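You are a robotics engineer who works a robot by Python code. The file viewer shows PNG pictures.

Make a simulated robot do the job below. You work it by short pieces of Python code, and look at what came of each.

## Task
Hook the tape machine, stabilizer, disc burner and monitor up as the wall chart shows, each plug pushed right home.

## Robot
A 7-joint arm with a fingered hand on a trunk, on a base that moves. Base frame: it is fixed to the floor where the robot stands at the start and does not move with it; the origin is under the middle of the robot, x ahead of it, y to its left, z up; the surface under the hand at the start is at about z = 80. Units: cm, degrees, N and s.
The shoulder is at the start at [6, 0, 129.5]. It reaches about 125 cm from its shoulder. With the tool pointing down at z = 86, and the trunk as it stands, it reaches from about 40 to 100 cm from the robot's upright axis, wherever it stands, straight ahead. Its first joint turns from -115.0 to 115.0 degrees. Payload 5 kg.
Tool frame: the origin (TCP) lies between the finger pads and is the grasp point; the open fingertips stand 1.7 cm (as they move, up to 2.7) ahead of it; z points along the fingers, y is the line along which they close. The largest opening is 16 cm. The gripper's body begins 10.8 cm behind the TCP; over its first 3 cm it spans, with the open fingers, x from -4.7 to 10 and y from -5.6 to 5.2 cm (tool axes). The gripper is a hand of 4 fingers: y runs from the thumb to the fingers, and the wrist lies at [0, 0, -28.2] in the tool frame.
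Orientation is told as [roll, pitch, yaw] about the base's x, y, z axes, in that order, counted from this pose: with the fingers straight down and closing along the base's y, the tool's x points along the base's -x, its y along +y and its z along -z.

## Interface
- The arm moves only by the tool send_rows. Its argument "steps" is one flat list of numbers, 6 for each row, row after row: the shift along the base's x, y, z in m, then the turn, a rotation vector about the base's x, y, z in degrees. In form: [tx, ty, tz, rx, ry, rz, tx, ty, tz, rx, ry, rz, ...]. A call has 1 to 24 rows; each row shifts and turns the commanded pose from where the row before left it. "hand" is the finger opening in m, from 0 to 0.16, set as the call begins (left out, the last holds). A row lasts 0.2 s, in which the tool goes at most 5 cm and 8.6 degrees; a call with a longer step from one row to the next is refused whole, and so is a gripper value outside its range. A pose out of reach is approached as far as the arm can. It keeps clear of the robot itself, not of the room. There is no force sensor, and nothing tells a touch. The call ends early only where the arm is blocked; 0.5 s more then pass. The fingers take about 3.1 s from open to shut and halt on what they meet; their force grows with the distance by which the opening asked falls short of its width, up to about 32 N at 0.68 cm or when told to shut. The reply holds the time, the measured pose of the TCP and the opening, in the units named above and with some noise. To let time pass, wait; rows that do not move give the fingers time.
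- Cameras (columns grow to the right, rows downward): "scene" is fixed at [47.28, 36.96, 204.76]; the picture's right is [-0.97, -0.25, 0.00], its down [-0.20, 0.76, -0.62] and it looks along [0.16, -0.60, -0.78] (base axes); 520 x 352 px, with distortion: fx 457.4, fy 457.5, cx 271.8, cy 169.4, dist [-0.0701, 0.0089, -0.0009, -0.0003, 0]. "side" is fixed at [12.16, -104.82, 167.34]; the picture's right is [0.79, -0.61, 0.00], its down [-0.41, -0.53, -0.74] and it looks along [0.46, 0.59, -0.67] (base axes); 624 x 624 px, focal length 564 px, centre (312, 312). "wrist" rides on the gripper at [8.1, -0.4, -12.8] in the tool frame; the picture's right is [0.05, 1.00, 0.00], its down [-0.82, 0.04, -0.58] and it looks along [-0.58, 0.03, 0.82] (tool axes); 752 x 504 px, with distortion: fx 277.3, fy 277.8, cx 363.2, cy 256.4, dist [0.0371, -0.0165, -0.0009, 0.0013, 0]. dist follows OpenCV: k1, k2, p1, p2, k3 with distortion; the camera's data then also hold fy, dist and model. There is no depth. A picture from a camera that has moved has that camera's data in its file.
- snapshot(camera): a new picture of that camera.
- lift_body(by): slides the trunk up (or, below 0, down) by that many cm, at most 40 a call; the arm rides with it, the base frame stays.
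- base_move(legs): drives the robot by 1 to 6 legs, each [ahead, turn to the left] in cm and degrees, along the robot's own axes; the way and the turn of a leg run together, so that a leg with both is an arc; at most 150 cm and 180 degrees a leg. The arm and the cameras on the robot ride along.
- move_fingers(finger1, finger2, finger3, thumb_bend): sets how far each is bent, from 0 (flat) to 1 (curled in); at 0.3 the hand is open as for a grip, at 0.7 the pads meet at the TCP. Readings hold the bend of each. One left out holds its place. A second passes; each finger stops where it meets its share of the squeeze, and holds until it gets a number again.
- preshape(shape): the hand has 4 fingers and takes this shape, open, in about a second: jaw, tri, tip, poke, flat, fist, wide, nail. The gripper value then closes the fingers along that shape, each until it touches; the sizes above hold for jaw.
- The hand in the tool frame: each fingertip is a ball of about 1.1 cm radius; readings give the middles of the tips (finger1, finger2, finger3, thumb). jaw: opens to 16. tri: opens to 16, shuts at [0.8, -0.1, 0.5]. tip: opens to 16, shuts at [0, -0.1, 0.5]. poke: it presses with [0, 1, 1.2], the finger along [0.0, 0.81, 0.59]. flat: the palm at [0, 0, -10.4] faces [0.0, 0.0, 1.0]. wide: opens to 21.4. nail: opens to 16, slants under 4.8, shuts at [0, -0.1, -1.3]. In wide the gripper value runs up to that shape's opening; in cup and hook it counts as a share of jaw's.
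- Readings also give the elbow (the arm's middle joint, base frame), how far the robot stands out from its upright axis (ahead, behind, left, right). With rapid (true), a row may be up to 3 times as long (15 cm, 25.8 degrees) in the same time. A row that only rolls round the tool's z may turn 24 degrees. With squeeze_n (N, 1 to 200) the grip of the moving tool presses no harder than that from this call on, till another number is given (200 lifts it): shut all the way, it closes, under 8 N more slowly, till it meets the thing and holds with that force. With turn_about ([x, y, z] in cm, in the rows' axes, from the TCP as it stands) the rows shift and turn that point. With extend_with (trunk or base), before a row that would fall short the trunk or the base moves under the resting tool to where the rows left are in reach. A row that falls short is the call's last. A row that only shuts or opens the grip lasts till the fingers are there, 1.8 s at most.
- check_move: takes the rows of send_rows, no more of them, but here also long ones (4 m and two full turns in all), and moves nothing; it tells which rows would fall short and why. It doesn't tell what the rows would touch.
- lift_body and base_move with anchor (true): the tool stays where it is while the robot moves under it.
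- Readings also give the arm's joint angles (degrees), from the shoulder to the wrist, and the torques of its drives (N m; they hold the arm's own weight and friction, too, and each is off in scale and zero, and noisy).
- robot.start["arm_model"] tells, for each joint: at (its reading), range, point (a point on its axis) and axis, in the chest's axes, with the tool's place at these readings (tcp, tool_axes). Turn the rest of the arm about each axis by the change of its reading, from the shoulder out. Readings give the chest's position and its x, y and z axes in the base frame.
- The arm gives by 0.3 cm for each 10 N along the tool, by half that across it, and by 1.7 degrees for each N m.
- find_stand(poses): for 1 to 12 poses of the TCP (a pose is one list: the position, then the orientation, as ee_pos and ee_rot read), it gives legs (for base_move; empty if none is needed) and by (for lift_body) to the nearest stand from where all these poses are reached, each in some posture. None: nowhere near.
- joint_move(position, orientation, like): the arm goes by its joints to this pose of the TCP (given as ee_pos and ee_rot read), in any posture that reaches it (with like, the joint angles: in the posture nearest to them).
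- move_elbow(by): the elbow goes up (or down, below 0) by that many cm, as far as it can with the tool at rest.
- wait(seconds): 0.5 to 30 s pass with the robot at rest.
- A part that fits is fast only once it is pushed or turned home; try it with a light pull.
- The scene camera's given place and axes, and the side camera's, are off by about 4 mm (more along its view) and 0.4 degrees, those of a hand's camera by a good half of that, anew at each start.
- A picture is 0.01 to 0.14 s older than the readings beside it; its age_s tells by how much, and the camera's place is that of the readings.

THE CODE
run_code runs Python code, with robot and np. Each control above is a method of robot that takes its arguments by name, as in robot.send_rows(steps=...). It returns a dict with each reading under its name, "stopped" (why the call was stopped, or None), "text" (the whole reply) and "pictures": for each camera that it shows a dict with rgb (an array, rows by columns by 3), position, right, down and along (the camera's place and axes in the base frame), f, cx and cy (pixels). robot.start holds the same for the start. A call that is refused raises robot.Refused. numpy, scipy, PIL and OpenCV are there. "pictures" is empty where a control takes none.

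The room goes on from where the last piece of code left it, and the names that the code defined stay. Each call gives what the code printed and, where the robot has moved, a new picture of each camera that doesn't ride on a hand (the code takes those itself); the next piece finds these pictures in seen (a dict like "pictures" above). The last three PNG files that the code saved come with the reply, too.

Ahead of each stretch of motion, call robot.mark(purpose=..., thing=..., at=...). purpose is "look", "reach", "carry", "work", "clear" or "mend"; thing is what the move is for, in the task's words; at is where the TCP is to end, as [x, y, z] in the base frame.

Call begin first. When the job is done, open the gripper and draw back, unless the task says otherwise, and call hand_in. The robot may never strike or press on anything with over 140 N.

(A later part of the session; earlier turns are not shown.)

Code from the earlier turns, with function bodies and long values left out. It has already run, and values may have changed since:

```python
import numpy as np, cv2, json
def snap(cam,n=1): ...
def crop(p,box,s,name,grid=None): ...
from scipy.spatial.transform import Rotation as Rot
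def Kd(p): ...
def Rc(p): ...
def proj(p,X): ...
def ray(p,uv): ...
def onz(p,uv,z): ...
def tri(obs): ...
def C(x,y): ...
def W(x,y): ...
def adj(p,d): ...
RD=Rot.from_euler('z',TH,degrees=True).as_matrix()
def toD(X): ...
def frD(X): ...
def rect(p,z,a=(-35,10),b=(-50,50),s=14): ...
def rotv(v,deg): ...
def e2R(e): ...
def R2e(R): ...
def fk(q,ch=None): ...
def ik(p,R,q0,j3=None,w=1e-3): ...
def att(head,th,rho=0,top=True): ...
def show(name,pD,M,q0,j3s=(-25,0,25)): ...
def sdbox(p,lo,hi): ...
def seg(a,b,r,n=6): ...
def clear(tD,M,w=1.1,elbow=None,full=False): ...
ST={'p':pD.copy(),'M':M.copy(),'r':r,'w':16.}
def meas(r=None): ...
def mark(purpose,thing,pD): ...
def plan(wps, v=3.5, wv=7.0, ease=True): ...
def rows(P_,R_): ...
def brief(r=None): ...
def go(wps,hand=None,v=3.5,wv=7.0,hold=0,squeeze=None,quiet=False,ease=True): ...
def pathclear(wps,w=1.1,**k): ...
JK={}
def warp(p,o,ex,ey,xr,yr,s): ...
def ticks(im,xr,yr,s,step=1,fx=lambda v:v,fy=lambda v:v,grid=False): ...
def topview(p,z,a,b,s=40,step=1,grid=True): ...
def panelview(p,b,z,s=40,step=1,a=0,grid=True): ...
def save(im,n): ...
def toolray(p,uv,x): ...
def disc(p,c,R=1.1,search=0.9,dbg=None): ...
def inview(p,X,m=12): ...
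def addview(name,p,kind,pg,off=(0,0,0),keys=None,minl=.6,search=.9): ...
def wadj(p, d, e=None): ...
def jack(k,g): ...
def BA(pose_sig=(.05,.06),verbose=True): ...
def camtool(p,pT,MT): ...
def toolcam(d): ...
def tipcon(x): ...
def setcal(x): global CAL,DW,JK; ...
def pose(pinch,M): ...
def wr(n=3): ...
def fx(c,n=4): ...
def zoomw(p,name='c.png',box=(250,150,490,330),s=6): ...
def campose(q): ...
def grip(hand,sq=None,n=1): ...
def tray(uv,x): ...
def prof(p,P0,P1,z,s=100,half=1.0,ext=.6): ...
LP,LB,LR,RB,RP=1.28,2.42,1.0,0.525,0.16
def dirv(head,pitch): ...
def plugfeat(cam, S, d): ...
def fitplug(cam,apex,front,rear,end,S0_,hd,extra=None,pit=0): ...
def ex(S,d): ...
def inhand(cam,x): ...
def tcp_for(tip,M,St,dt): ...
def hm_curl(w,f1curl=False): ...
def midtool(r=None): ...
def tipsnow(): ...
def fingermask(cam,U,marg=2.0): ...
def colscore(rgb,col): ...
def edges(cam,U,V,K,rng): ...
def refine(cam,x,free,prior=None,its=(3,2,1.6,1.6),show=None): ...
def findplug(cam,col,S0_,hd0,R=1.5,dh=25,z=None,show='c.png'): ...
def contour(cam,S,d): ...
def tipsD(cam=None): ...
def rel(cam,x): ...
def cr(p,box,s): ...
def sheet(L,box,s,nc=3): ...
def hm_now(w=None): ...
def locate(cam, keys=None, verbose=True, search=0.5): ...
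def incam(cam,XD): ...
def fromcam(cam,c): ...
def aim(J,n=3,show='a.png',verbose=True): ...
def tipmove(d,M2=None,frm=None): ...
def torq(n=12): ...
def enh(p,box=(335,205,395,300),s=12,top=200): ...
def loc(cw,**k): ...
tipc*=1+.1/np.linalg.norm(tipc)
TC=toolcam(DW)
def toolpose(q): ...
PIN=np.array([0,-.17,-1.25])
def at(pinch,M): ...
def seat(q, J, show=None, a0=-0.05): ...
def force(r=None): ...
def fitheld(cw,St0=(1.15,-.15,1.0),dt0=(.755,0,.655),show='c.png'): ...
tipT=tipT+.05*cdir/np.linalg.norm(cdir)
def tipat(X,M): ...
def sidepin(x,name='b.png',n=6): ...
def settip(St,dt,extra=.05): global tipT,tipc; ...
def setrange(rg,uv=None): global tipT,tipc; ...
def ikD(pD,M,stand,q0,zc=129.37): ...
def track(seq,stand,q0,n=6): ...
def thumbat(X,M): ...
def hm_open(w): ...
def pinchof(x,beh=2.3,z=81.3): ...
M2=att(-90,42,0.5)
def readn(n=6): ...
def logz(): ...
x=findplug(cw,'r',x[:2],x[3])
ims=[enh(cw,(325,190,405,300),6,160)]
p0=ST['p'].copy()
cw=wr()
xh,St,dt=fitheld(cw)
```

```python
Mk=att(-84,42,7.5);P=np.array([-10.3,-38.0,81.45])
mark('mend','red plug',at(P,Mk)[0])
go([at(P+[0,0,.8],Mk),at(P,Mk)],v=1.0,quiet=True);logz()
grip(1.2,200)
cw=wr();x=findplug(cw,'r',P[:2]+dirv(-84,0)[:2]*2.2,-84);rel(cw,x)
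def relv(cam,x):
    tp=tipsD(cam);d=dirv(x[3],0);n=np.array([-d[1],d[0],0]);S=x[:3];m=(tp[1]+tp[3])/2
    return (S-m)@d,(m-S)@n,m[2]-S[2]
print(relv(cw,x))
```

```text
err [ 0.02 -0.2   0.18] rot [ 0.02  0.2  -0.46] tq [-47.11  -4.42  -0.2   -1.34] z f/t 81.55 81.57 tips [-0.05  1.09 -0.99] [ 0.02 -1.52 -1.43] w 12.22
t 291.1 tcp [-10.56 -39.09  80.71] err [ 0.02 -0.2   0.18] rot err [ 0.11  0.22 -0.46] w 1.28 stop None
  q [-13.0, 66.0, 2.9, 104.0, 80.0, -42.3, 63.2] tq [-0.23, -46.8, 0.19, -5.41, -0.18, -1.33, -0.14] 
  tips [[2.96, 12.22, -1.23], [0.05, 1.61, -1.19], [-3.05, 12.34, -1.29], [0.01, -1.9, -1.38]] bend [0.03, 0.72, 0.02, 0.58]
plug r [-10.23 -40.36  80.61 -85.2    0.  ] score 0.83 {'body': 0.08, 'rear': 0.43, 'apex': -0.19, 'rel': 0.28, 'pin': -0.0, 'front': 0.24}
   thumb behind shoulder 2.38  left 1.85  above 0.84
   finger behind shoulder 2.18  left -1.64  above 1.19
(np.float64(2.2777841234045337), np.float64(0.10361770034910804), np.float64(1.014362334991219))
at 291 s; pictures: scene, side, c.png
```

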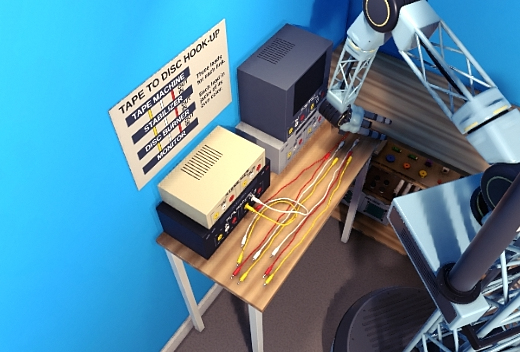

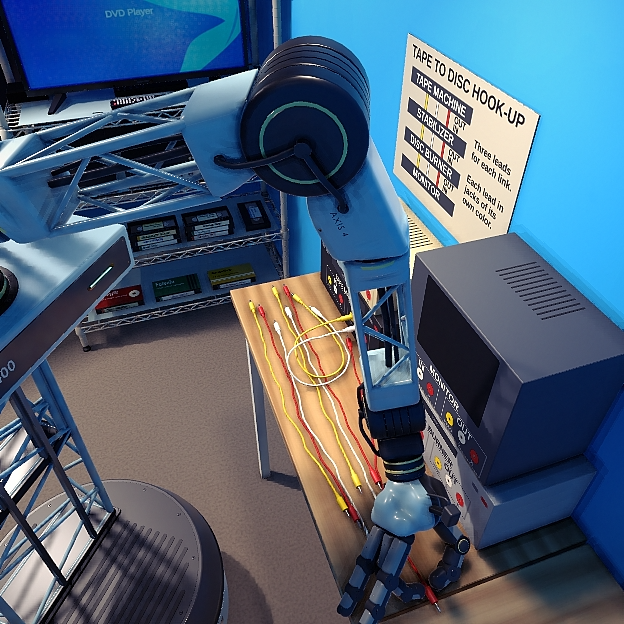

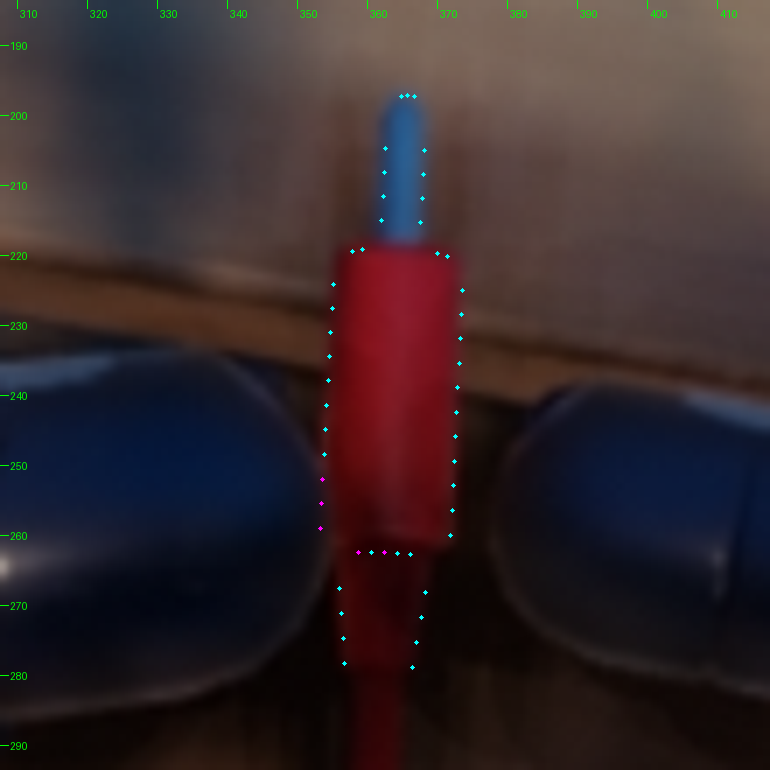

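```python
d=dirv(x[3],0);p0=ST['p'].copy()
go([(p0-d*.5+[0,0,-.25],Mk)],v=.4,quiet=True);logz()
cw=wr();x=findplug(cw,'r',x[:2],x[3]);print(relv(cw,x));ims=[enh(cw,(335,180,395,290),6,160)]
grip(0,12);cw=wr();ims.append(enh(cw,(335,180,395,290),6,160))
p0=ST['p'].copy()
mark('carry','red plug to Tape OUT',at([-3.3,JK['TO_r'][1],85.4],att(0,42,-9))[0])
go([(p0+[0,0,1.2],Mk),(p0+[.3,.8,2.6],Mk)],v=.9)
cw=wr();ims.append(enh(cw,(335,180,395,290),6,160));save(np.hstack(ims),'a.png')
xh,St,dt=fitheld(cw,St0=(1.4,-.15,1.5));settip(St,dt,0)
```

```text
err [-0.09 -0.14  0.27] rot [ 0.13  0.15 -0.5 ] tq [-44.93  -3.07   0.18  -0.65] z f/t 81.68 81.29 tips [ 0.05  1.61 -1.19] [-0.06 -1.81 -1.38] w 1.22
plug r [-10.32 -40.44  80.61 -85.05   0.  ] score 0.92 {'body': -0.13, 'rear': -0.3, 'apex': -0.26, 'rel': 0.2, 'pin': 0.02, 'front': 0.23}
(np.float64(2.745680324995503), np.float64(0.006944579554780706), np.float64(0.8594685155173636))
t 293.2 tcp [-10.81 -38.39  80.58] err [-0.19  0.01  0.3 ] rot err [ 0.16  0.92 -0.36] w 0.25 stop None
  q [-13.2, 66.0, 3.1, 104.2, 81.0, -42.7, 62.4] tq [-0.64, -45.27, 2.72, -6.74, -0.75, -0.22, 0.44] 
  tips [[3.04, 11.24, -0.44], [0.01, 1.11, -1.08], [-3.0, 11.6, -0.72], [-0.05, -1.45, -1.38]] bend [0.12, 0.74, 0.07, 0.86]
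t 294.9 tcp [-10.14 -37.56  83.01] err [0.18 0.04 0.13] rot err [ 0.    0.27 -0.53] w 0.19 stop None
  q [-13.6, 63.3, 3.7, 105.9, 81.9, -43.1, 62.0] tq [-0.32, -47.67, 1.47, -5.59, -0.13, -1.37, -0.17] 
  tips [[2.99, 9.68, 0.33], [0.01, 1.11, -1.08], [-3.07, 10.9, -0.16], [-0.05, -1.45, -1.38]] bend [0.25, 0.74, 0.14, 0.86]
held [ -9.99 -39.73  83.23 -87.13  -3.61] sd [0.02 0.05 0.14 0.34 1.19] {'body': -0.03, 'rear': 0.46, 'apex': -0.05, 'pin': 0.14, 'front': 0.24} 
  St [ 1.57 -0.04  1.26] dt [0.69 0.04 0.72] beta 44.1 yaw 2.2
tip range 16.49 [[368.56 187.45]]
at 295 s; pictures: scene, side, a.png, c.png
```

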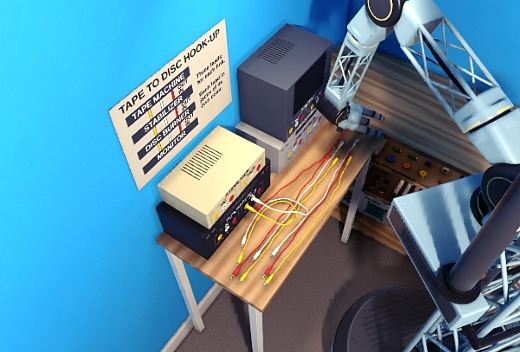

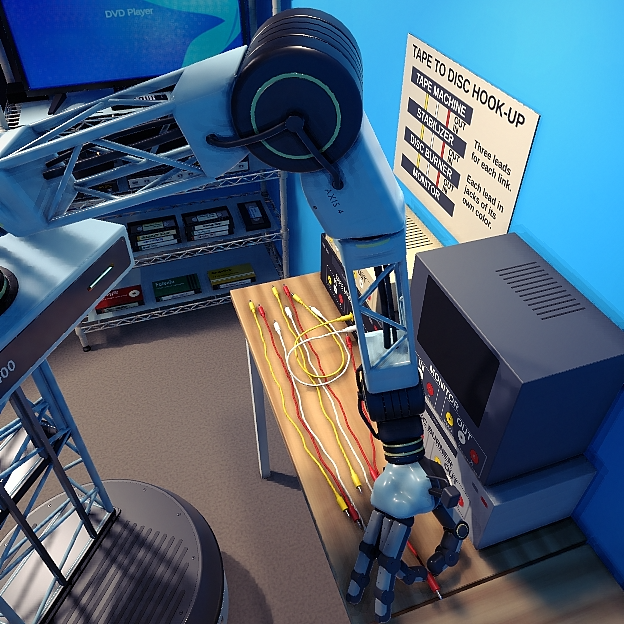

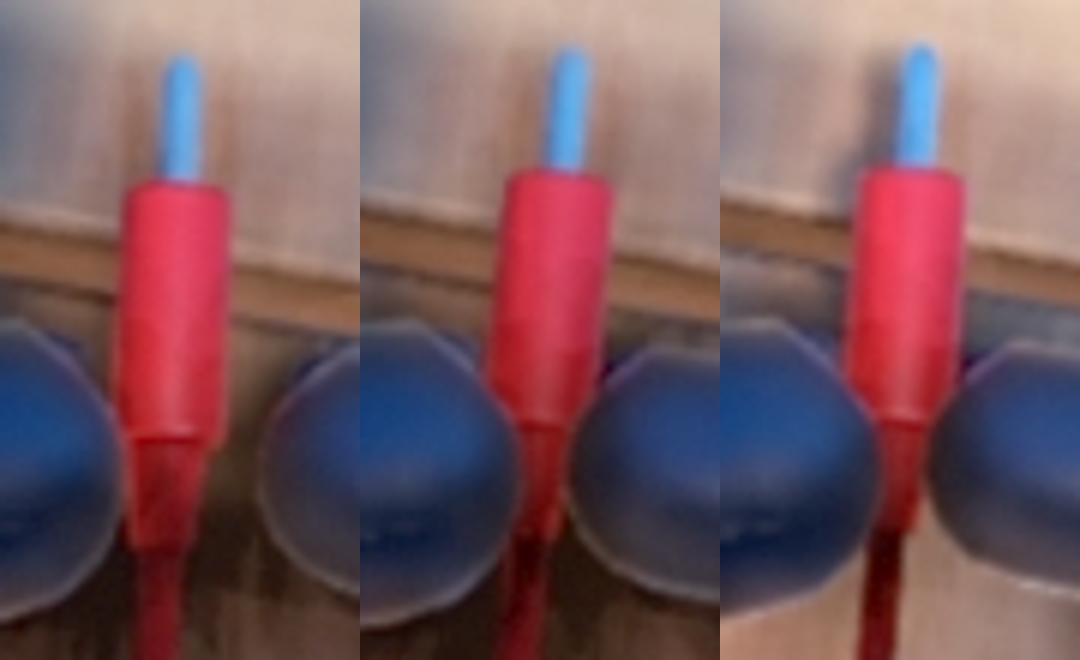

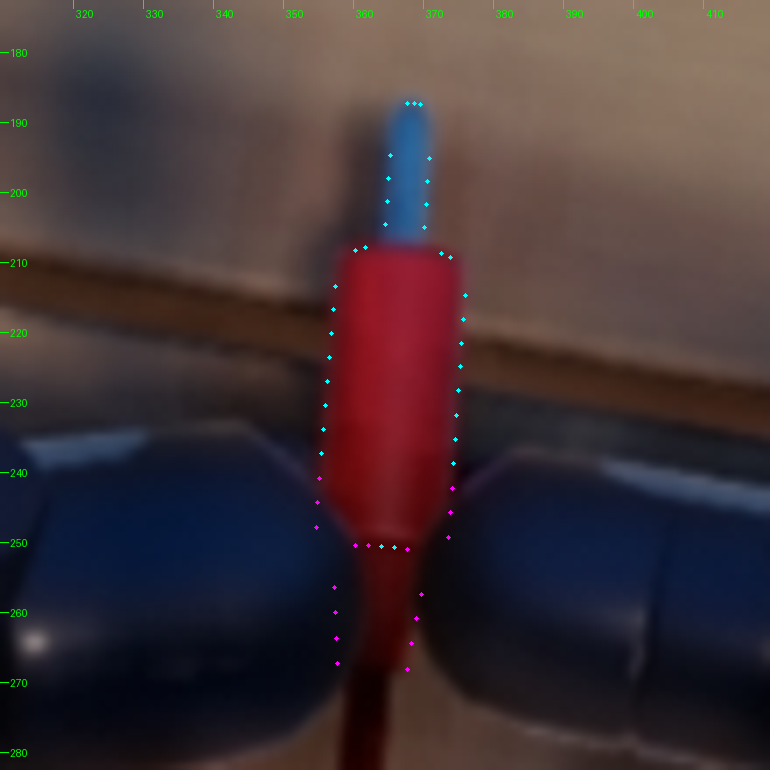

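```python
J=JK['TO_r'];Mi=att(1,43,-8.5)
print(TC['position'])
p0=ST['p'].copy()
go([(p0+[.3,1.5,1.5],att(-80,42,8))],v=1.2,squeeze=18,quiet=True)
ST['r']=robot.move_fingers(finger1=0.25,finger3=0.0);brief()
cw=wr();xh,St,dt=fitheld(cw,St0=St,dt0=dt);settip(St,dt,0)
wp=[at([-9.5,-26,89],att(-58,42,8)),at([-9.5,-8,91],att(-25,43,4)),at([-8,7.5,89.5],att(-4,43,-4)),tipat(J+[-1.2,0,.2],Mi)]
print(pathclear(wp,w=.3))
if abs(proj(TC,tipT)[0][1]-187.5)<4:
    go(wp,v=3,wv=6)
    q,tip=aim(J);xh,St,dt=fitheld(q,St0=St,dt0=dt);settip(St,dt,0);sidepin(xh)
```

```text
[  8.47  -0.61 -13.11]
t 296.7 tcp [ -9.87 -36.03  84.35] err [ 0.15  0.06 -0.03] rot err [-0.16  0.18 -0.43] w 10.18 stop None
  q [-14.7, 61.4, 3.7, 108.9, 78.3, -43.0, 62.9] tq [-0.31, -46.7, 1.66, -4.21, -0.09, -1.39, -0.17] 
  tips [[3.05, 9.57, 0.27], [0.01, 1.11, -1.08], [-3.0, 12.33, -1.37], [-0.05, -1.45, -1.38]] bend [0.26, 0.74, 0.03, 0.86]
held [ -9.72 -38.15  84.09 -82.99   1.47] sd [0.02 0.05 0.13 0.36 1.3 ] {'body': -0.05, 'rear': 0.37, 'apex': -0.04, 'pin': 0.01, 'front': 0.14} 
  St [ 1.38 -0.01  1.69] dt [0.75 0.05 0.66] beta 48.9 yaw 2.8
tip range 16.86 [[369.08 187.09]]
(17, [('f3/table', 1.1), ('f1/burn', 1.7), ('thumb/burn', 2.6), ('f1/tape', 3.0), ('palm/mon', 4.2), ('thumb/mon', 4.2)])
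t 300.9 tcp [-5.01  9.9  85.33] err [0.11 0.   0.22] rot err [-0.12 -0.07 -0.14] w 10.19 stop None
  q [-22.5, 62.1, 20.1, 131.9, 3.1, -54.3, 77.1] tq [-0.69, -39.59, 7.18, 0.73, -0.42, -1.27, -0.05] 
  tips [[3.05, 9.57, 0.27], [0.01, 1.11, -1.08], [-2.99, 12.54, -1.7], [-0.05, -1.45, -1.38]] bend [0.26, 0.74, 0.0, 0.86]
locate ['TI_y', 'TI_w', 'TI_r', 'TO_r', 'BI_y'] shift [-0.03 -0.06  0.07] rot [ 0.08 -0.    0.16] rms px 0.06
tip [-1.53  9.82 84.95] to hole [ 1.26  0.15 -0.28]
held [-2.8   9.88 85.22 -1.61  5.75] sd [0.05 0.02 0.13 0.46 1.72] {'body': -0.02, 'rear': 1.31, 'apex': -0.13, 'pin': -0.99, 'front': 0.52} 
  St [ 1.68 -0.06  1.56] dt [0.8  0.03 0.6 ] beta 52.9 yaw 1.6
tip range 16.53 [[368.2  182.25]]
at 302 s; pictures: scene, side, a.png, c.png, b.png
```

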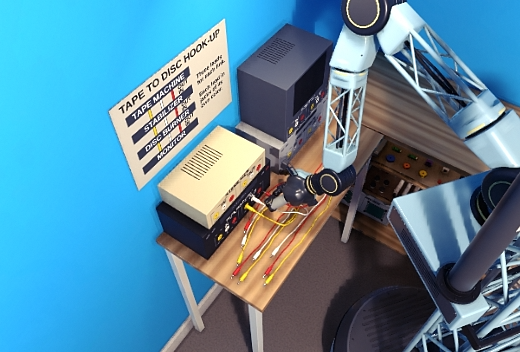

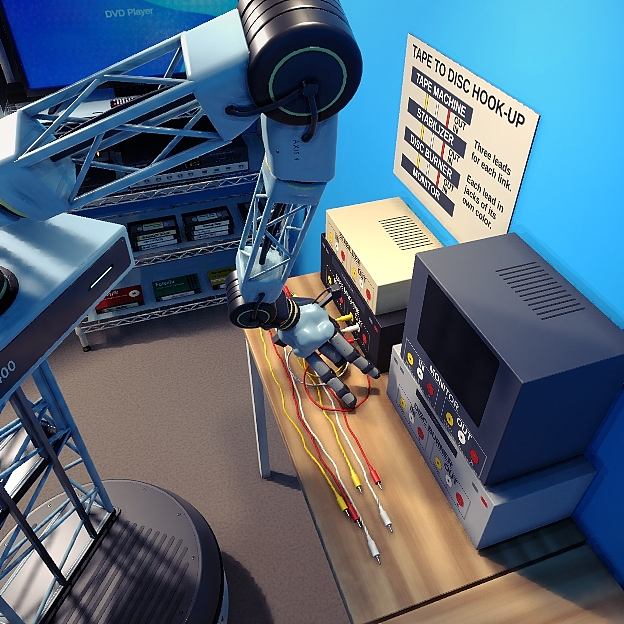

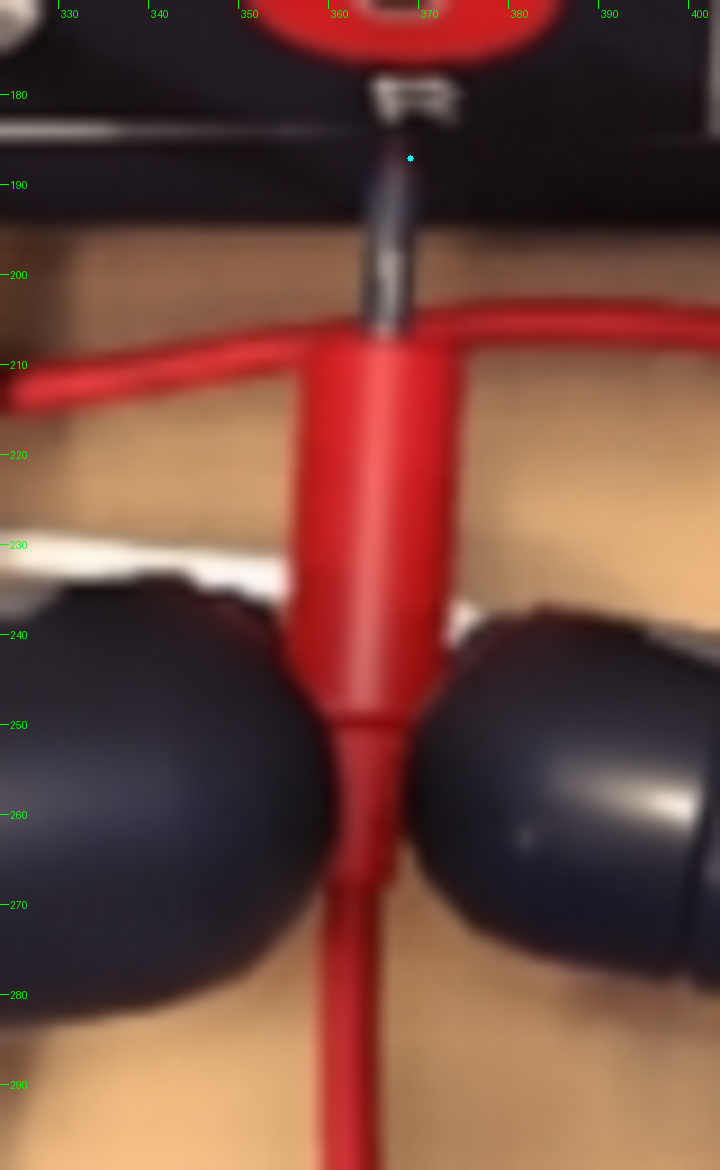

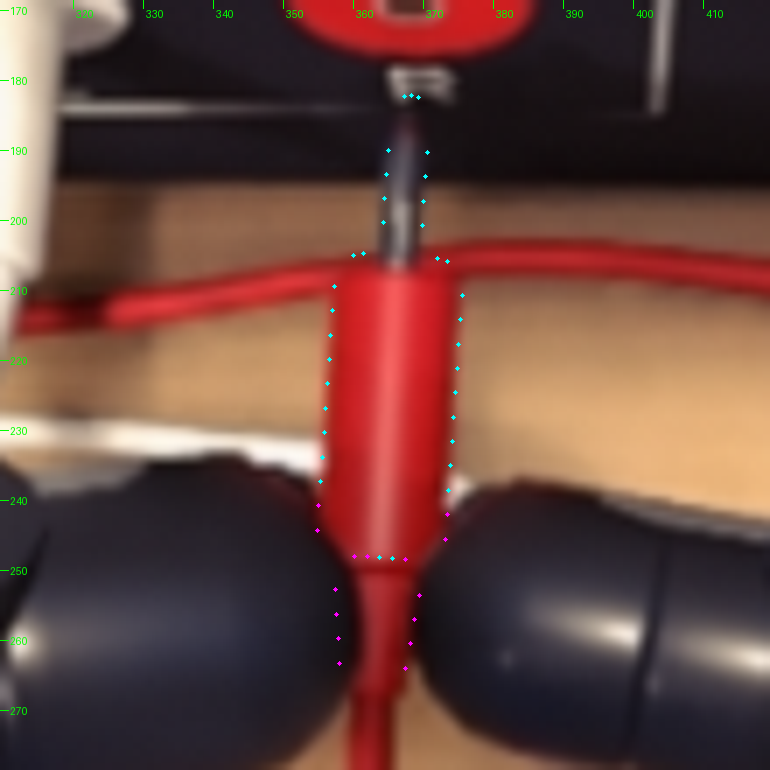

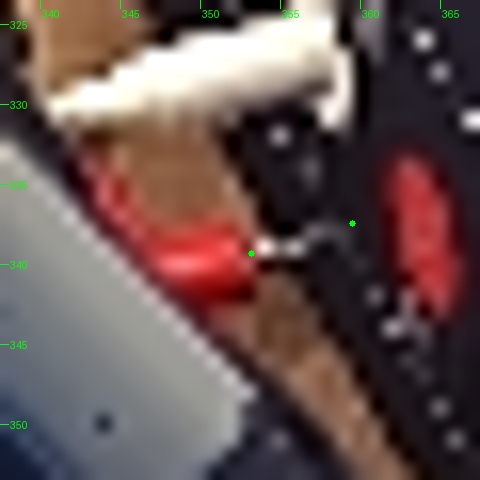

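```python
setrange(16.75,(367.7,186.6))
tip=fromcam(q,tipc);print(tip,J-tip)
mark('work','red plug into Tape OUT',ST['p']+(J-tip)+[1.3,0,0])
go([(ST['p']+(J-tip)+[-.3,0,0],ST['M'])],v=.5,quiet=True)
q,tip=aim(J);TQ0=np.array(ST['r']['joint torques'])[[1,3,5]];print(TQ0)
def sideline(J,name='b.png',n=8):
    cd=fx('side',n);u=proj(cd,frD(J+[-1.5,0,0]))[0].astype(int);im=np.array(crop(cd,(u[0]-16,u[1]-12,u[0]+16,u[1]+12),20,name,5))
    for s in (0,-.3,-1.7,-2.9,-4.1):
        v=proj(cd,frD(J+[s,0,0]))[0];cv2.circle(im,tuple(np.round((v-(u-[16,12])+.5)*20).astype(int)),3,(0,255,0),-1)
    save(im,name)
sideline(J)
```

```text
[-1.55  9.89 85.07] [ 1.27  0.08 -0.39]
locate ['TI_y', 'TI_w', 'TI_r', 'TO_y', 'TO_r'] shift [0.03 0.05 0.02] rot [ 0.02 -0.02  0.11] rms px 0.06
tip [-0.55  9.85 84.71] to hole [ 0.27  0.12 -0.04]
[-40.12  -0.21  -1.3 ]
at 303 s; pictures: scene, side, a.png, b.png
```

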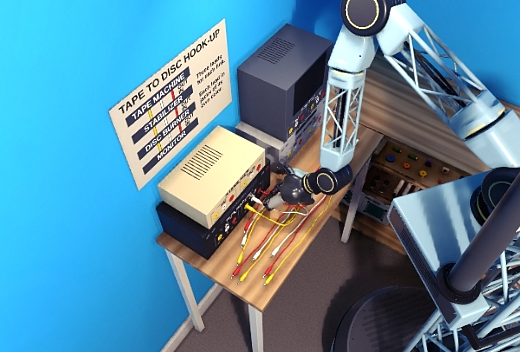

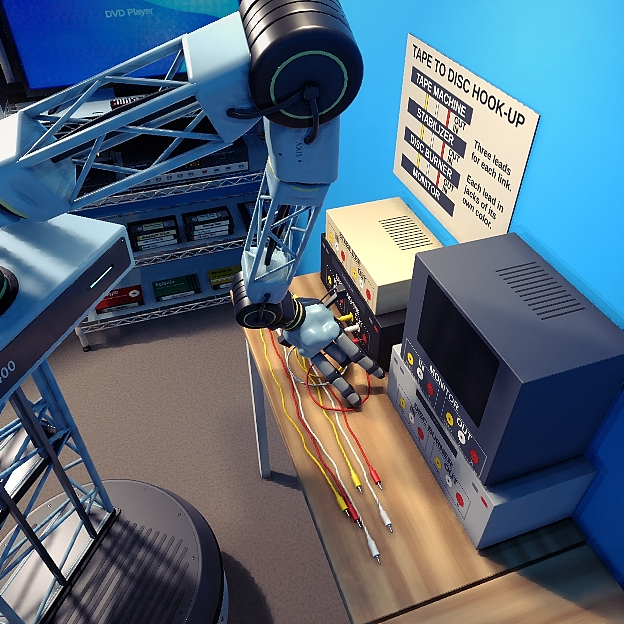

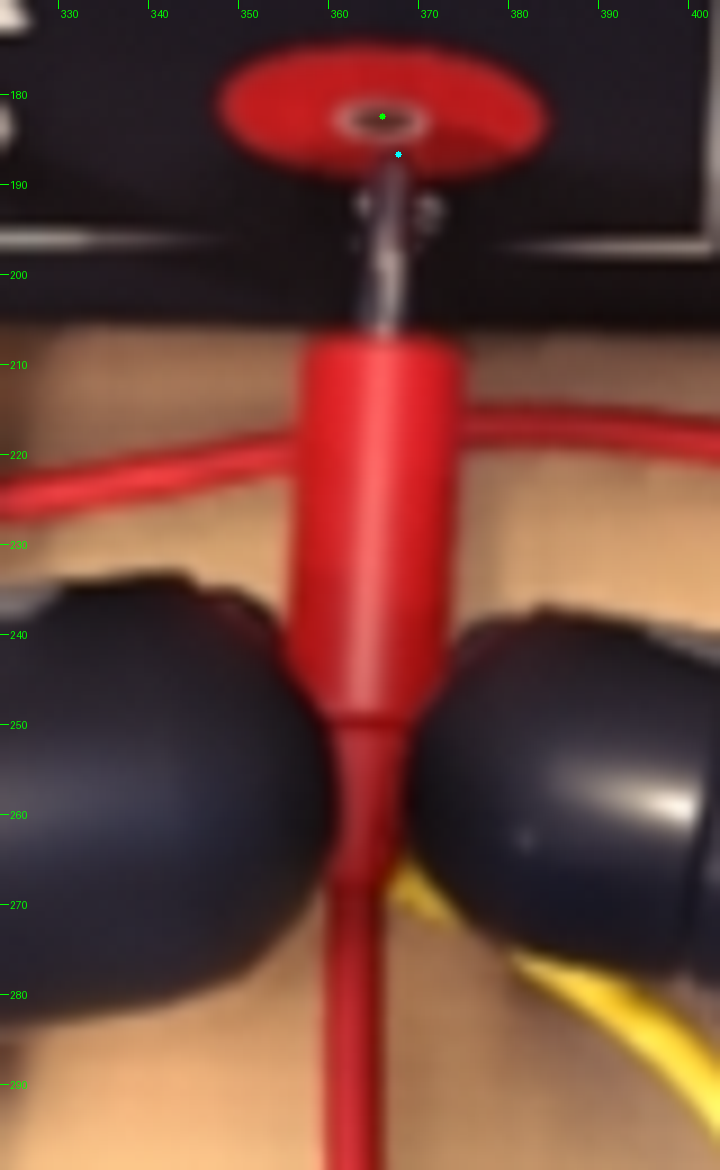

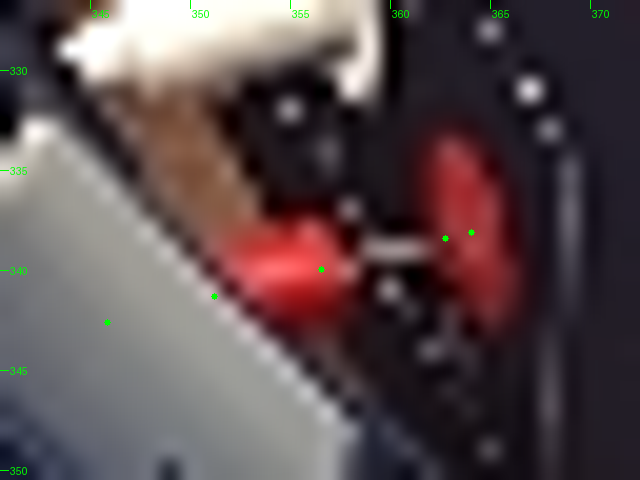

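```python
p0=ST['p']+[0,.11,-.02];M=ST['M'];ims=[]
def held_rim(q):
    return None
for da in (.1,.62,1.0,1.35):
    go([(p0+[da,0,0],M)],v=.22,quiet=True)
    if da<.2: continue
    q=loc(wr(),verbose=False);pT,MT=toolpose(q);pin=pT+MT@midtool()
    print(da,force(),'pinch',pin,'w',ST['r']['fingertips'][1][1]-ST['r']['fingertips'][3][1]);g=seat(q,J,a0=-(1.65-da*.85));ims.append(enh(q,(335,170,395,280),6,200))
    if g<.75: break
save(np.hstack(ims),'a.png')
```

```text
0.62 [3.  1.9 1.1] pinch [-4.46  9.96 85.77] w 2.56
seat gap 1.20  side 0.06  head -1.2 {'front': 0.59, 'rear': 0.08}
1.0 [6.8 4.4 4.2] pinch [-4.28  9.95 85.71] w 2.56
seat gap 1.03  side 0.06  head -0.9 {'front': 0.42, 'rear': -0.0}
1.35 [2.3 3.3 2.2] pinch [-3.88  9.92 85.7 ] w 2.56
seat gap 0.73  side 0.05  head -0.7 {'front': 0.49, 'rear': 0.06}
at 307 s; pictures: scene, side, a.png
```

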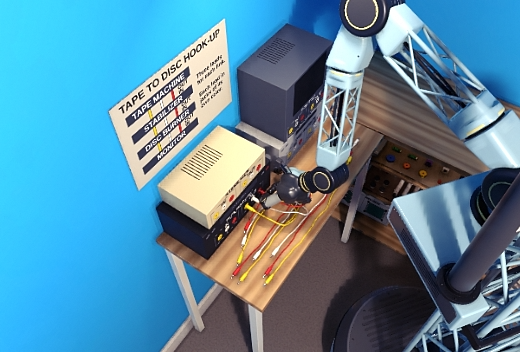

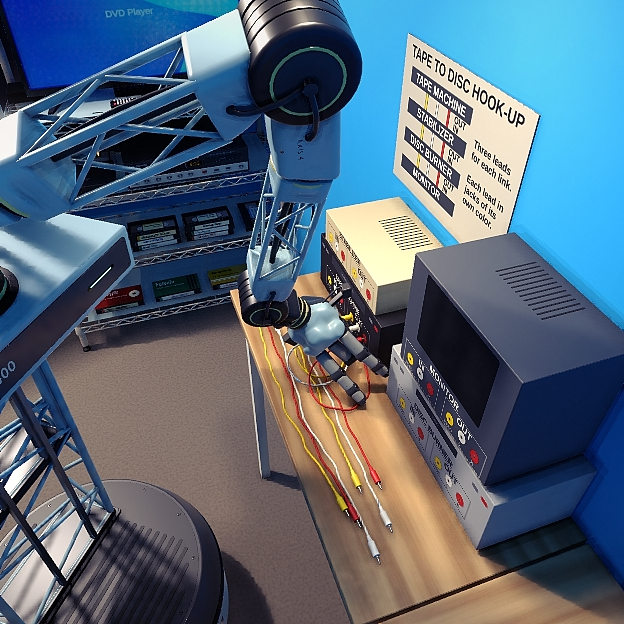

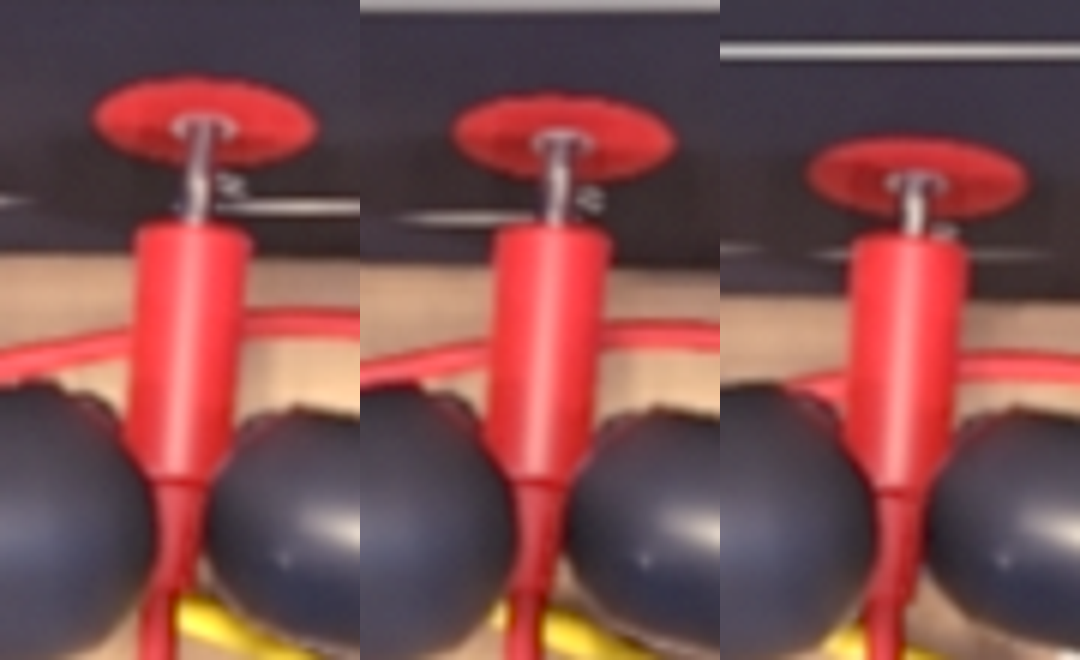

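```python
ims=[]
for da in (1.75,2.15,2.5,2.8):
    go([(p0+[da,0,0],M)],v=.22,quiet=True)
    q=loc(wr(),verbose=False);pT,MT=toolpose(q);pin=pT+MT@midtool()
    F=force();print(da,F,'pinch',pin,'w',ST['r']['fingertips'][1][1]-ST['r']['fingertips'][3][1]);g=seat(q,J,a0=-max(g-.25,.05));ims.append(enh(q,(335,170,395,280),5,200))
    beh=J[0]-g-pin[0];print('   behind',beh)
    if g<.07 or beh<2.4 or F[1]>16: break
save(np.hstack(ims),'a.png')
```

```text
1.75 [4.4 3.7 2.7] pinch [-3.53  9.92 85.79] w 2.56
seat gap 0.70  side 0.05  head -1.7 {'front': 0.39, 'rear': 0.16}
   behind 2.56123712519814
2.15 [5.1 4.1 2.5] pinch [-3.06  9.98 85.81] w 2.63
seat gap 0.67  side 0.05  head -2.1 {'front': 0.21, 'rear': 0.11}
   behind 2.113172295126394
at 308 s; pictures: scene, side, a.png
```

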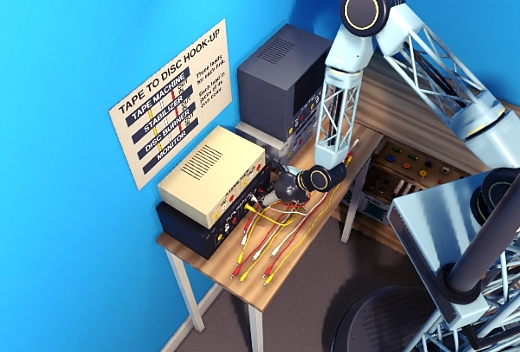

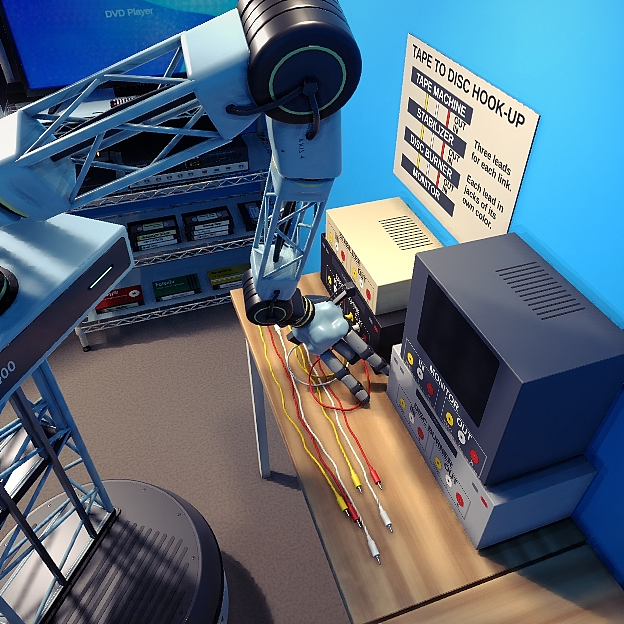

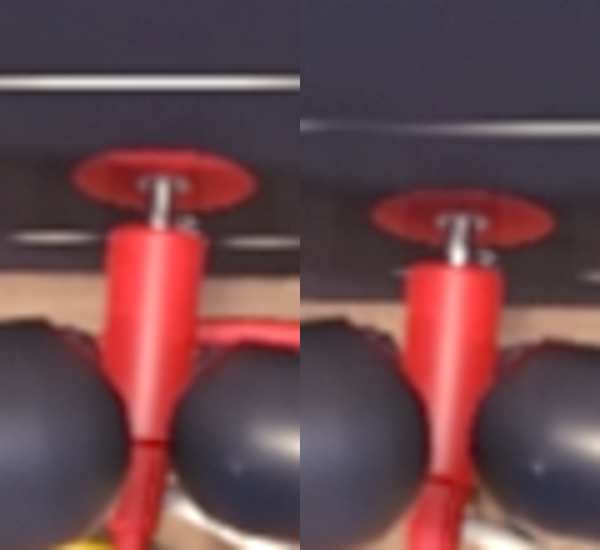

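```python
OFF=pT-ST['p']+np.array([.15,0,0]);print('OFF',OFF)
go([(ST['p']+[-.15,0,0],M)],v=.3,quiet=True)
grip(1.15,200)
M2=att(0,43,-8)
P2=np.array([J[0]-g-LB-.8,J[1],J[2]+.58])
go([at([P2[0],P2[1],85.7],M2),at(P2,M2)],v=.5,quiet=True);logz()
q=loc(wr());pT,MT=toolpose(q);pin=pT+MT@midtool();print('pinch',pin,'want',P2);g=seat(q,J,a0=-g)
save(enh(q,(300,160,430,300),6,200),'a.png');print(force())
```

```text
OFF [-0.09 -0.19  0.21]
t 310.0 tcp [-2.15 10.39 84.75] err [-0.01  0.3   0.05] rot err [0.04 0.01 0.29] w 1.06 stop None
  q [-23.1, 62.2, 20.1, 128.1, 3.2, -50.5, 77.1] tq [4.24, -42.71, 3.82, -0.89, 1.1, -1.74, -0.02] 
  tips [[2.97, 10.65, -0.22], [0.12, 1.64, -1.11], [-3.04, 12.43, -1.59], [-0.02, -1.85, -1.28]] bend [0.17, 0.72, 0.01, 0.58]
err [0.14 0.69 0.24] rot [-0.52 -0.16  2.45] tq [-36.28   1.84   4.83  -0.86] z f/t 84.91 85.62 tips [ 0.01  1.81 -1.07] [-0.05 -1.82 -1.46] w 1.23
locate ['TI_y', 'TI_w', 'TI_r', 'TO_r'] shift [-0.01  0.02  0.01] rot [-0.04  0.    0.04] rms px 0.06
pinch [-4.13 10.61 85.39] want [-4.17  9.97 85.25]
seat gap 0.68  side 0.09  head -3.3 {'front': 0.54, 'rear': 0.08}
[-8.3 -3.5 -2.3]
at 312 s; pictures: scene, side, a.png
```

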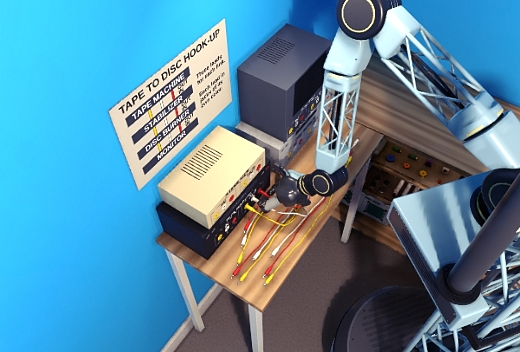

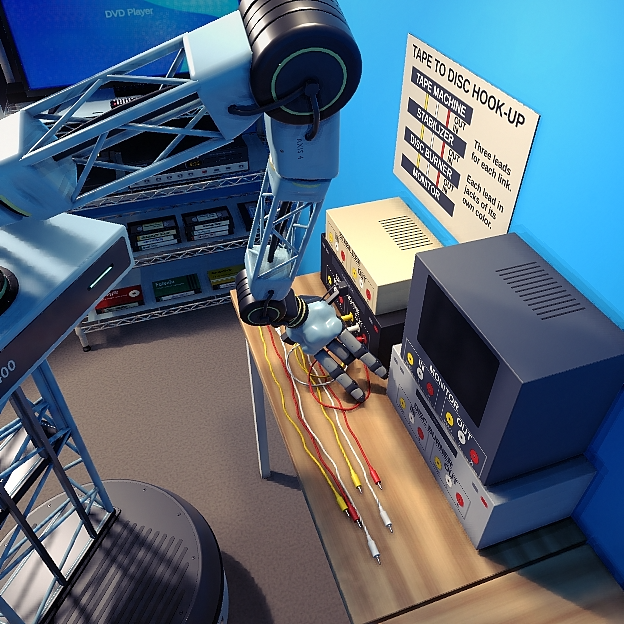

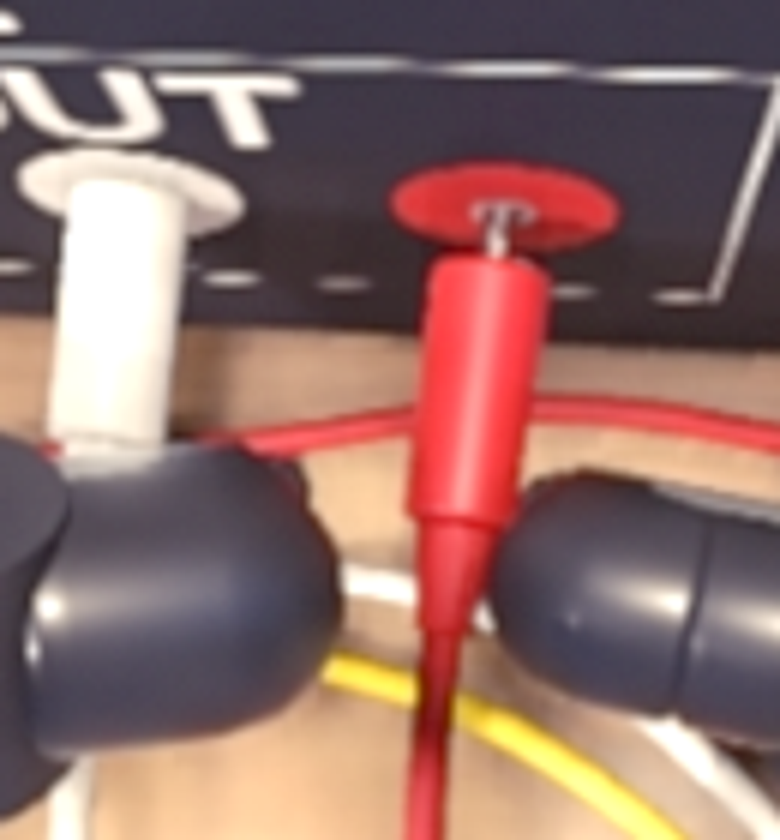

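```python
print(tipsD(),ST['r']['bend'])
M2=att(-7,43,-8)
OFF=np.array([0,-.1,.2])
mark('mend','red plug in Tape OUT',at(P2,M2)[0])
go([at(P2+[-.1,0,.05],M2)],v=.5,wv=3,quiet=True);logz();print(tipsD())
q=loc(wr());pT,MT=toolpose(q);pin=pT+MT@midtool();print('pinch',pin,'want',P2);g=seat(q,J,a0=-g)
save(enh(q,(300,160,430,300),6,200),'a.png');print(force())
cs=fx('side',6);save(panelview(cs,(-38,6),(80,102),s=16,step=2,a=-.3),'b.png')
for k in ('BI_y','BI_r','BO_r','MI_y'):
    r_=disc(cs,JK[k],search=.6);print(k,None if r_ is None else r_['uv']-proj(cs,frD(JK[k]))[0])
```

```text
[[-0.68 -0.51 85.22]
 [-3.73  8.88 84.91]
 [-5.81 -1.55 81.81]
 [-4.2  12.43 85.62]] [0.13, 0.71, 0.01, 0.59]
err [0.07 0.04 0.15] rot [0.16 0.25 0.19] tq [-39.81  -0.52  -0.3   -1.36] z f/t 85.06 85.5 tips [ 0.06  1.53 -1.26] [-0.08 -1.91 -1.33] w 1.08
[[-3.51 -2.54 85.52]
 [-4.35  8.43 85.06]
 [-8.04 -1.76 81.66]
 [-4.1  11.83 85.5 ]]
locate ['TI_y', 'TI_w', 'TI_r', 'TO_r', 'BI_y'] shift [ 0.03 -0.19 -0.1 ] rot [0.13 0.01 0.18] rms px 0.05
pinch [-4.33 10.04 85.35] want [-4.17  9.97 85.25]
seat gap 0.67  side 0.02  head 0.4 {'front': 0.35, 'rear': 0.02}
[-0.7  0.5  0.3]
BI_y [-0.16 -0.09]
BI_r [ 0.02 -0.07]
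BO_r [-0.03  0.01]
MI_y [0.04 0.01]
at 313 s; pictures: scene, side, a.png, b.png
```

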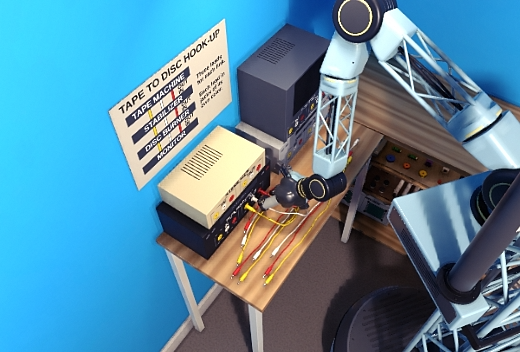

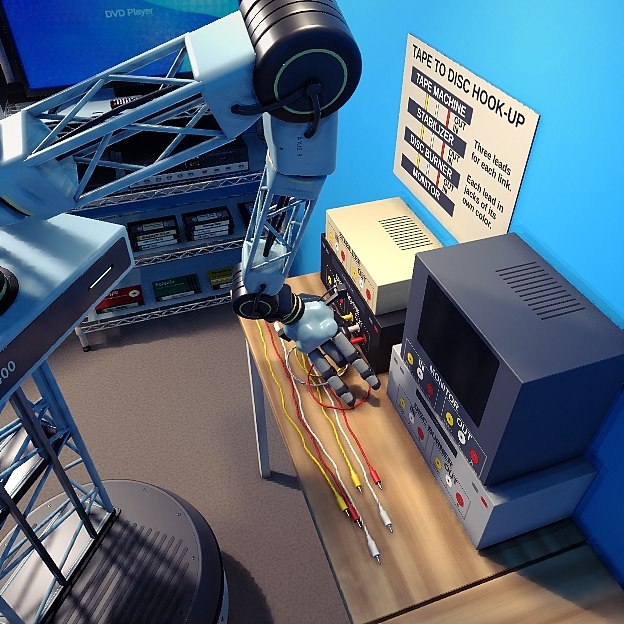

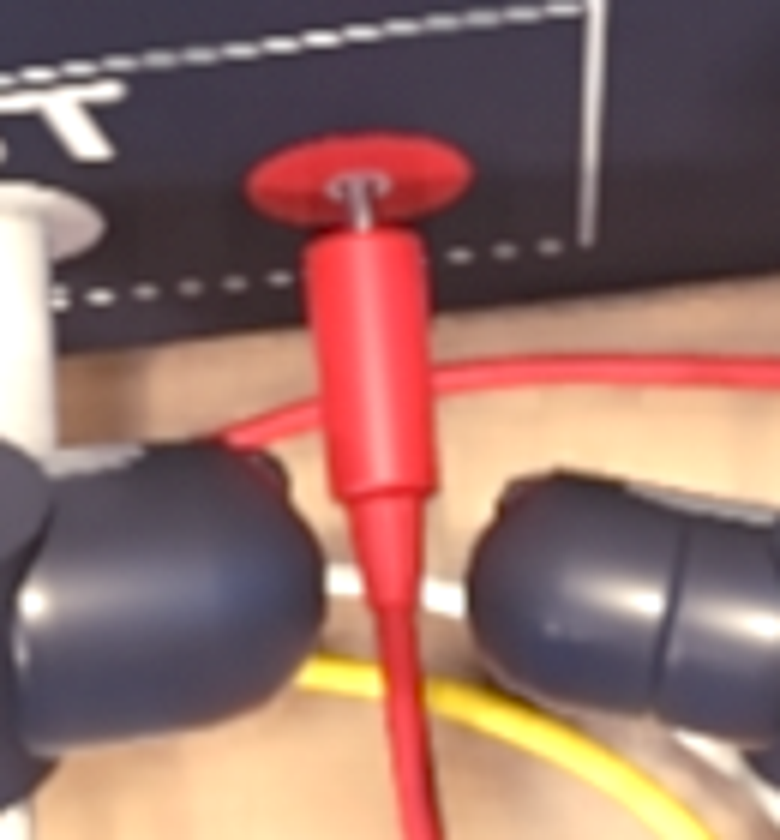

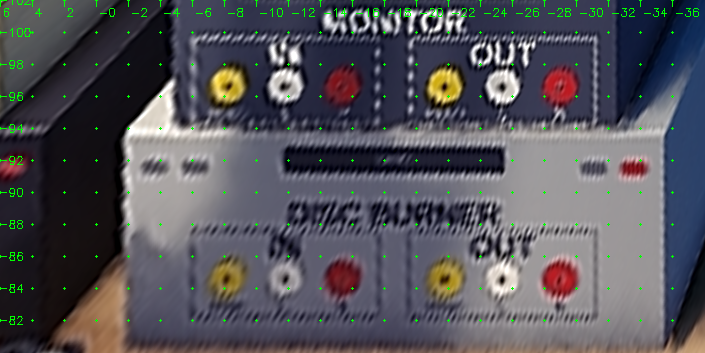

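```python
mark('work','red plug into Tape OUT',ST['p']+[1.2,0,0])
TQ0=np.array(ST['r']['joint torques'])[[1,3,5]]
grip(0,25)
ST['r']=robot.move_fingers(finger1=0.0,finger3=0.0);logz();print(ST['r']['bend'])
p0=ST['p'].copy();M=ST['M'];ims=[]
def pushhome(J,g,steps=(.5,.9,1.2,1.45,1.65,1.85),Fmax=17):
    ims=[];p0=ST['p'].copy();M=ST['M'];last=None
    for da in steps:
        go([(p0+[da,0,0],M)],v=.25,quiet=True)
        q=loc(wr(),verbose=False);pT,MT=toolpose(q);pin=pT+MT@midtool();F=force()
        print(da,F,'pinch',pin,'sep %.2f'%(ST['r']['fingertips'][1][1]-ST['r']['fingertips'][3][1]),end='  ')
        g=seat(q,J,a0=-max(g-.2,.04));ims.append(enh(q,(335,170,395,280),4,220))
        if F[1]>Fmax or (g<.07 and F[1]>12) or J[0]-g-pin[0]<2.7: break
    save(np.hstack(ims),'a.png');return g
g=pushhome(J,g)
```

```text
t 314.5 tcp [-3.42  9.97 84.38] err [0.01 0.04 0.21] rot err [0.06 0.17 0.22] w 0.04 stop None
  q [-25.5, 63.1, 20.9, 129.4, 12.5, -55.7, 78.4] tq [0.7, -39.89, 5.12, -0.16, 0.37, -1.6, -0.12] 
  tips [[2.93, 11.18, -0.54], [0.05, 1.11, -1.09], [-3.01, 11.22, -0.47], [0.06, -1.64, -1.25]] bend [0.13, 0.74, 0.13, 0.6]
err [0.   0.04 0.21] rot [0.06 0.17 0.22] tq [-40.49  -0.78   0.37  -1.57] z f/t 85.05 85.56 tips [ 0.05  1.11 -1.09] [ 0.06 -1.64 -1.25] w 12.89
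[0.01, 0.74, 0.01, 0.6]
0.5 [11.3 10.   8.1] pinch [-4.13 10.15 85.37] sep 2.75  seat gap 0.57  side 0.02  head -0.7 {'front': 0.25, 'rear': 0.01}
0.9 [13.5 17.8 11.6] pinch [-4.04 10.16 85.33] sep 2.75  seat gap 0.52  side 0.03  head -0.6 {'front': 0.3, 'rear': 0.04}
at 317 s; pictures: scene, side, a.png
```

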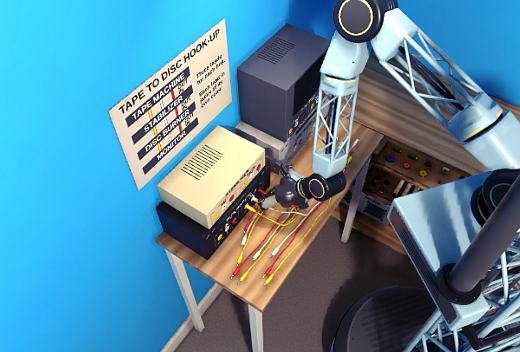

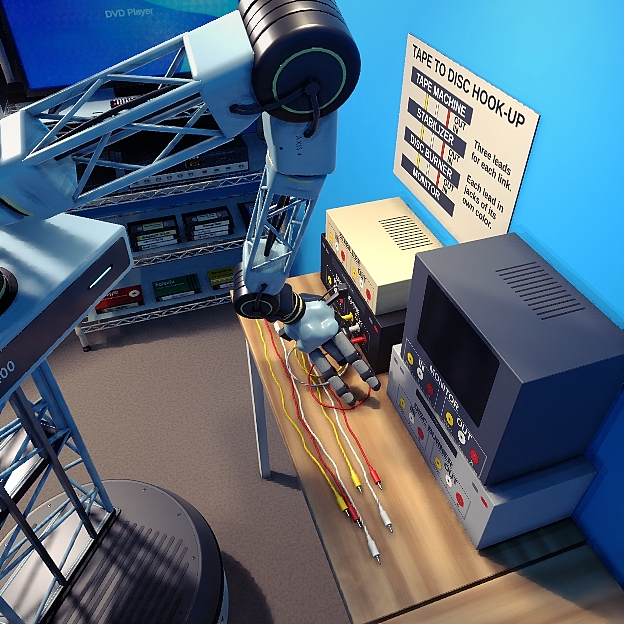

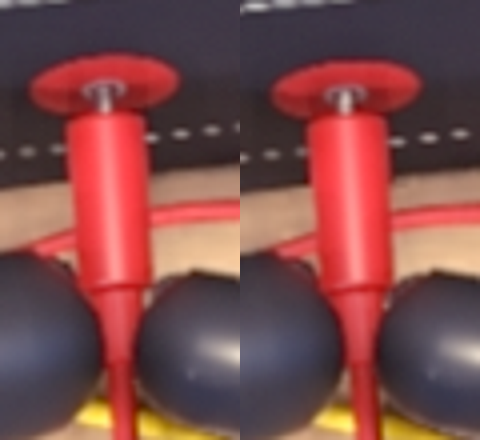

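```python
q=loc(wr(4));logz();print(tipsD(q),ST['r']['joint torques'],ST['r']['joint angles'])
seat(q,JK['TO_w'])
save(enh(q,(240,160,420,320),5,200),'a.png')
def jac(r=None):
    r=r or ST['r'];qj=np.array(r['joint angles']);p,R,pts,axs=fk(qj,np.zeros(3));Cx=RD.T@np.array(r['chest axes']).T
    pp=p+R@PIN
    Jv=np.array([Cx@np.cross(axs[i],pp-pts[i])/100 for i in range(7)]);return Jv
print(jac())
```

```text
locate ['TI_y', 'TI_w', 'TI_r', 'TO_w', 'TO_r'] shift [-0.   -0.1   0.09] rot [ 0.02 -0.01  0.1 ] rms px 0.06
err [-0.76  0.09  0.29] rot [0.13 0.46 0.42] tq [-46.01 -10.86  -0.54  -3.57] z f/t 85.13 85.64 tips [ 0.05  1.11 -1.09] [ 0.06 -1.64 -1.25] w 13.01
[[-3.71 -2.89 85.65]
 [-4.15  8.91 84.98]
 [-8.08 -1.85 81.66]
 [-3.93 11.61 85.49]] [3.0, -46.01, 5.55, -10.86, -0.54, -3.57, -0.07] [-25.4, 63.0, 21.0, 129.0, 12.6, -54.9, 78.2]
seat gap 0.10  side 0.04  head 1.6 {'front': 0.66, 'rear': 1.07}
[[ 0.07 -0.61  0.  ]
 [-0.43  0.1  -0.58]
 [ 0.05  0.66  0.18]
 [-0.65  0.08 -0.14]
 [-0.06 -0.2  -0.06]
 [-0.18  0.1  -0.17]
 [ 0.   -0.    0.  ]]
at 317 s; pictures: a.png
```

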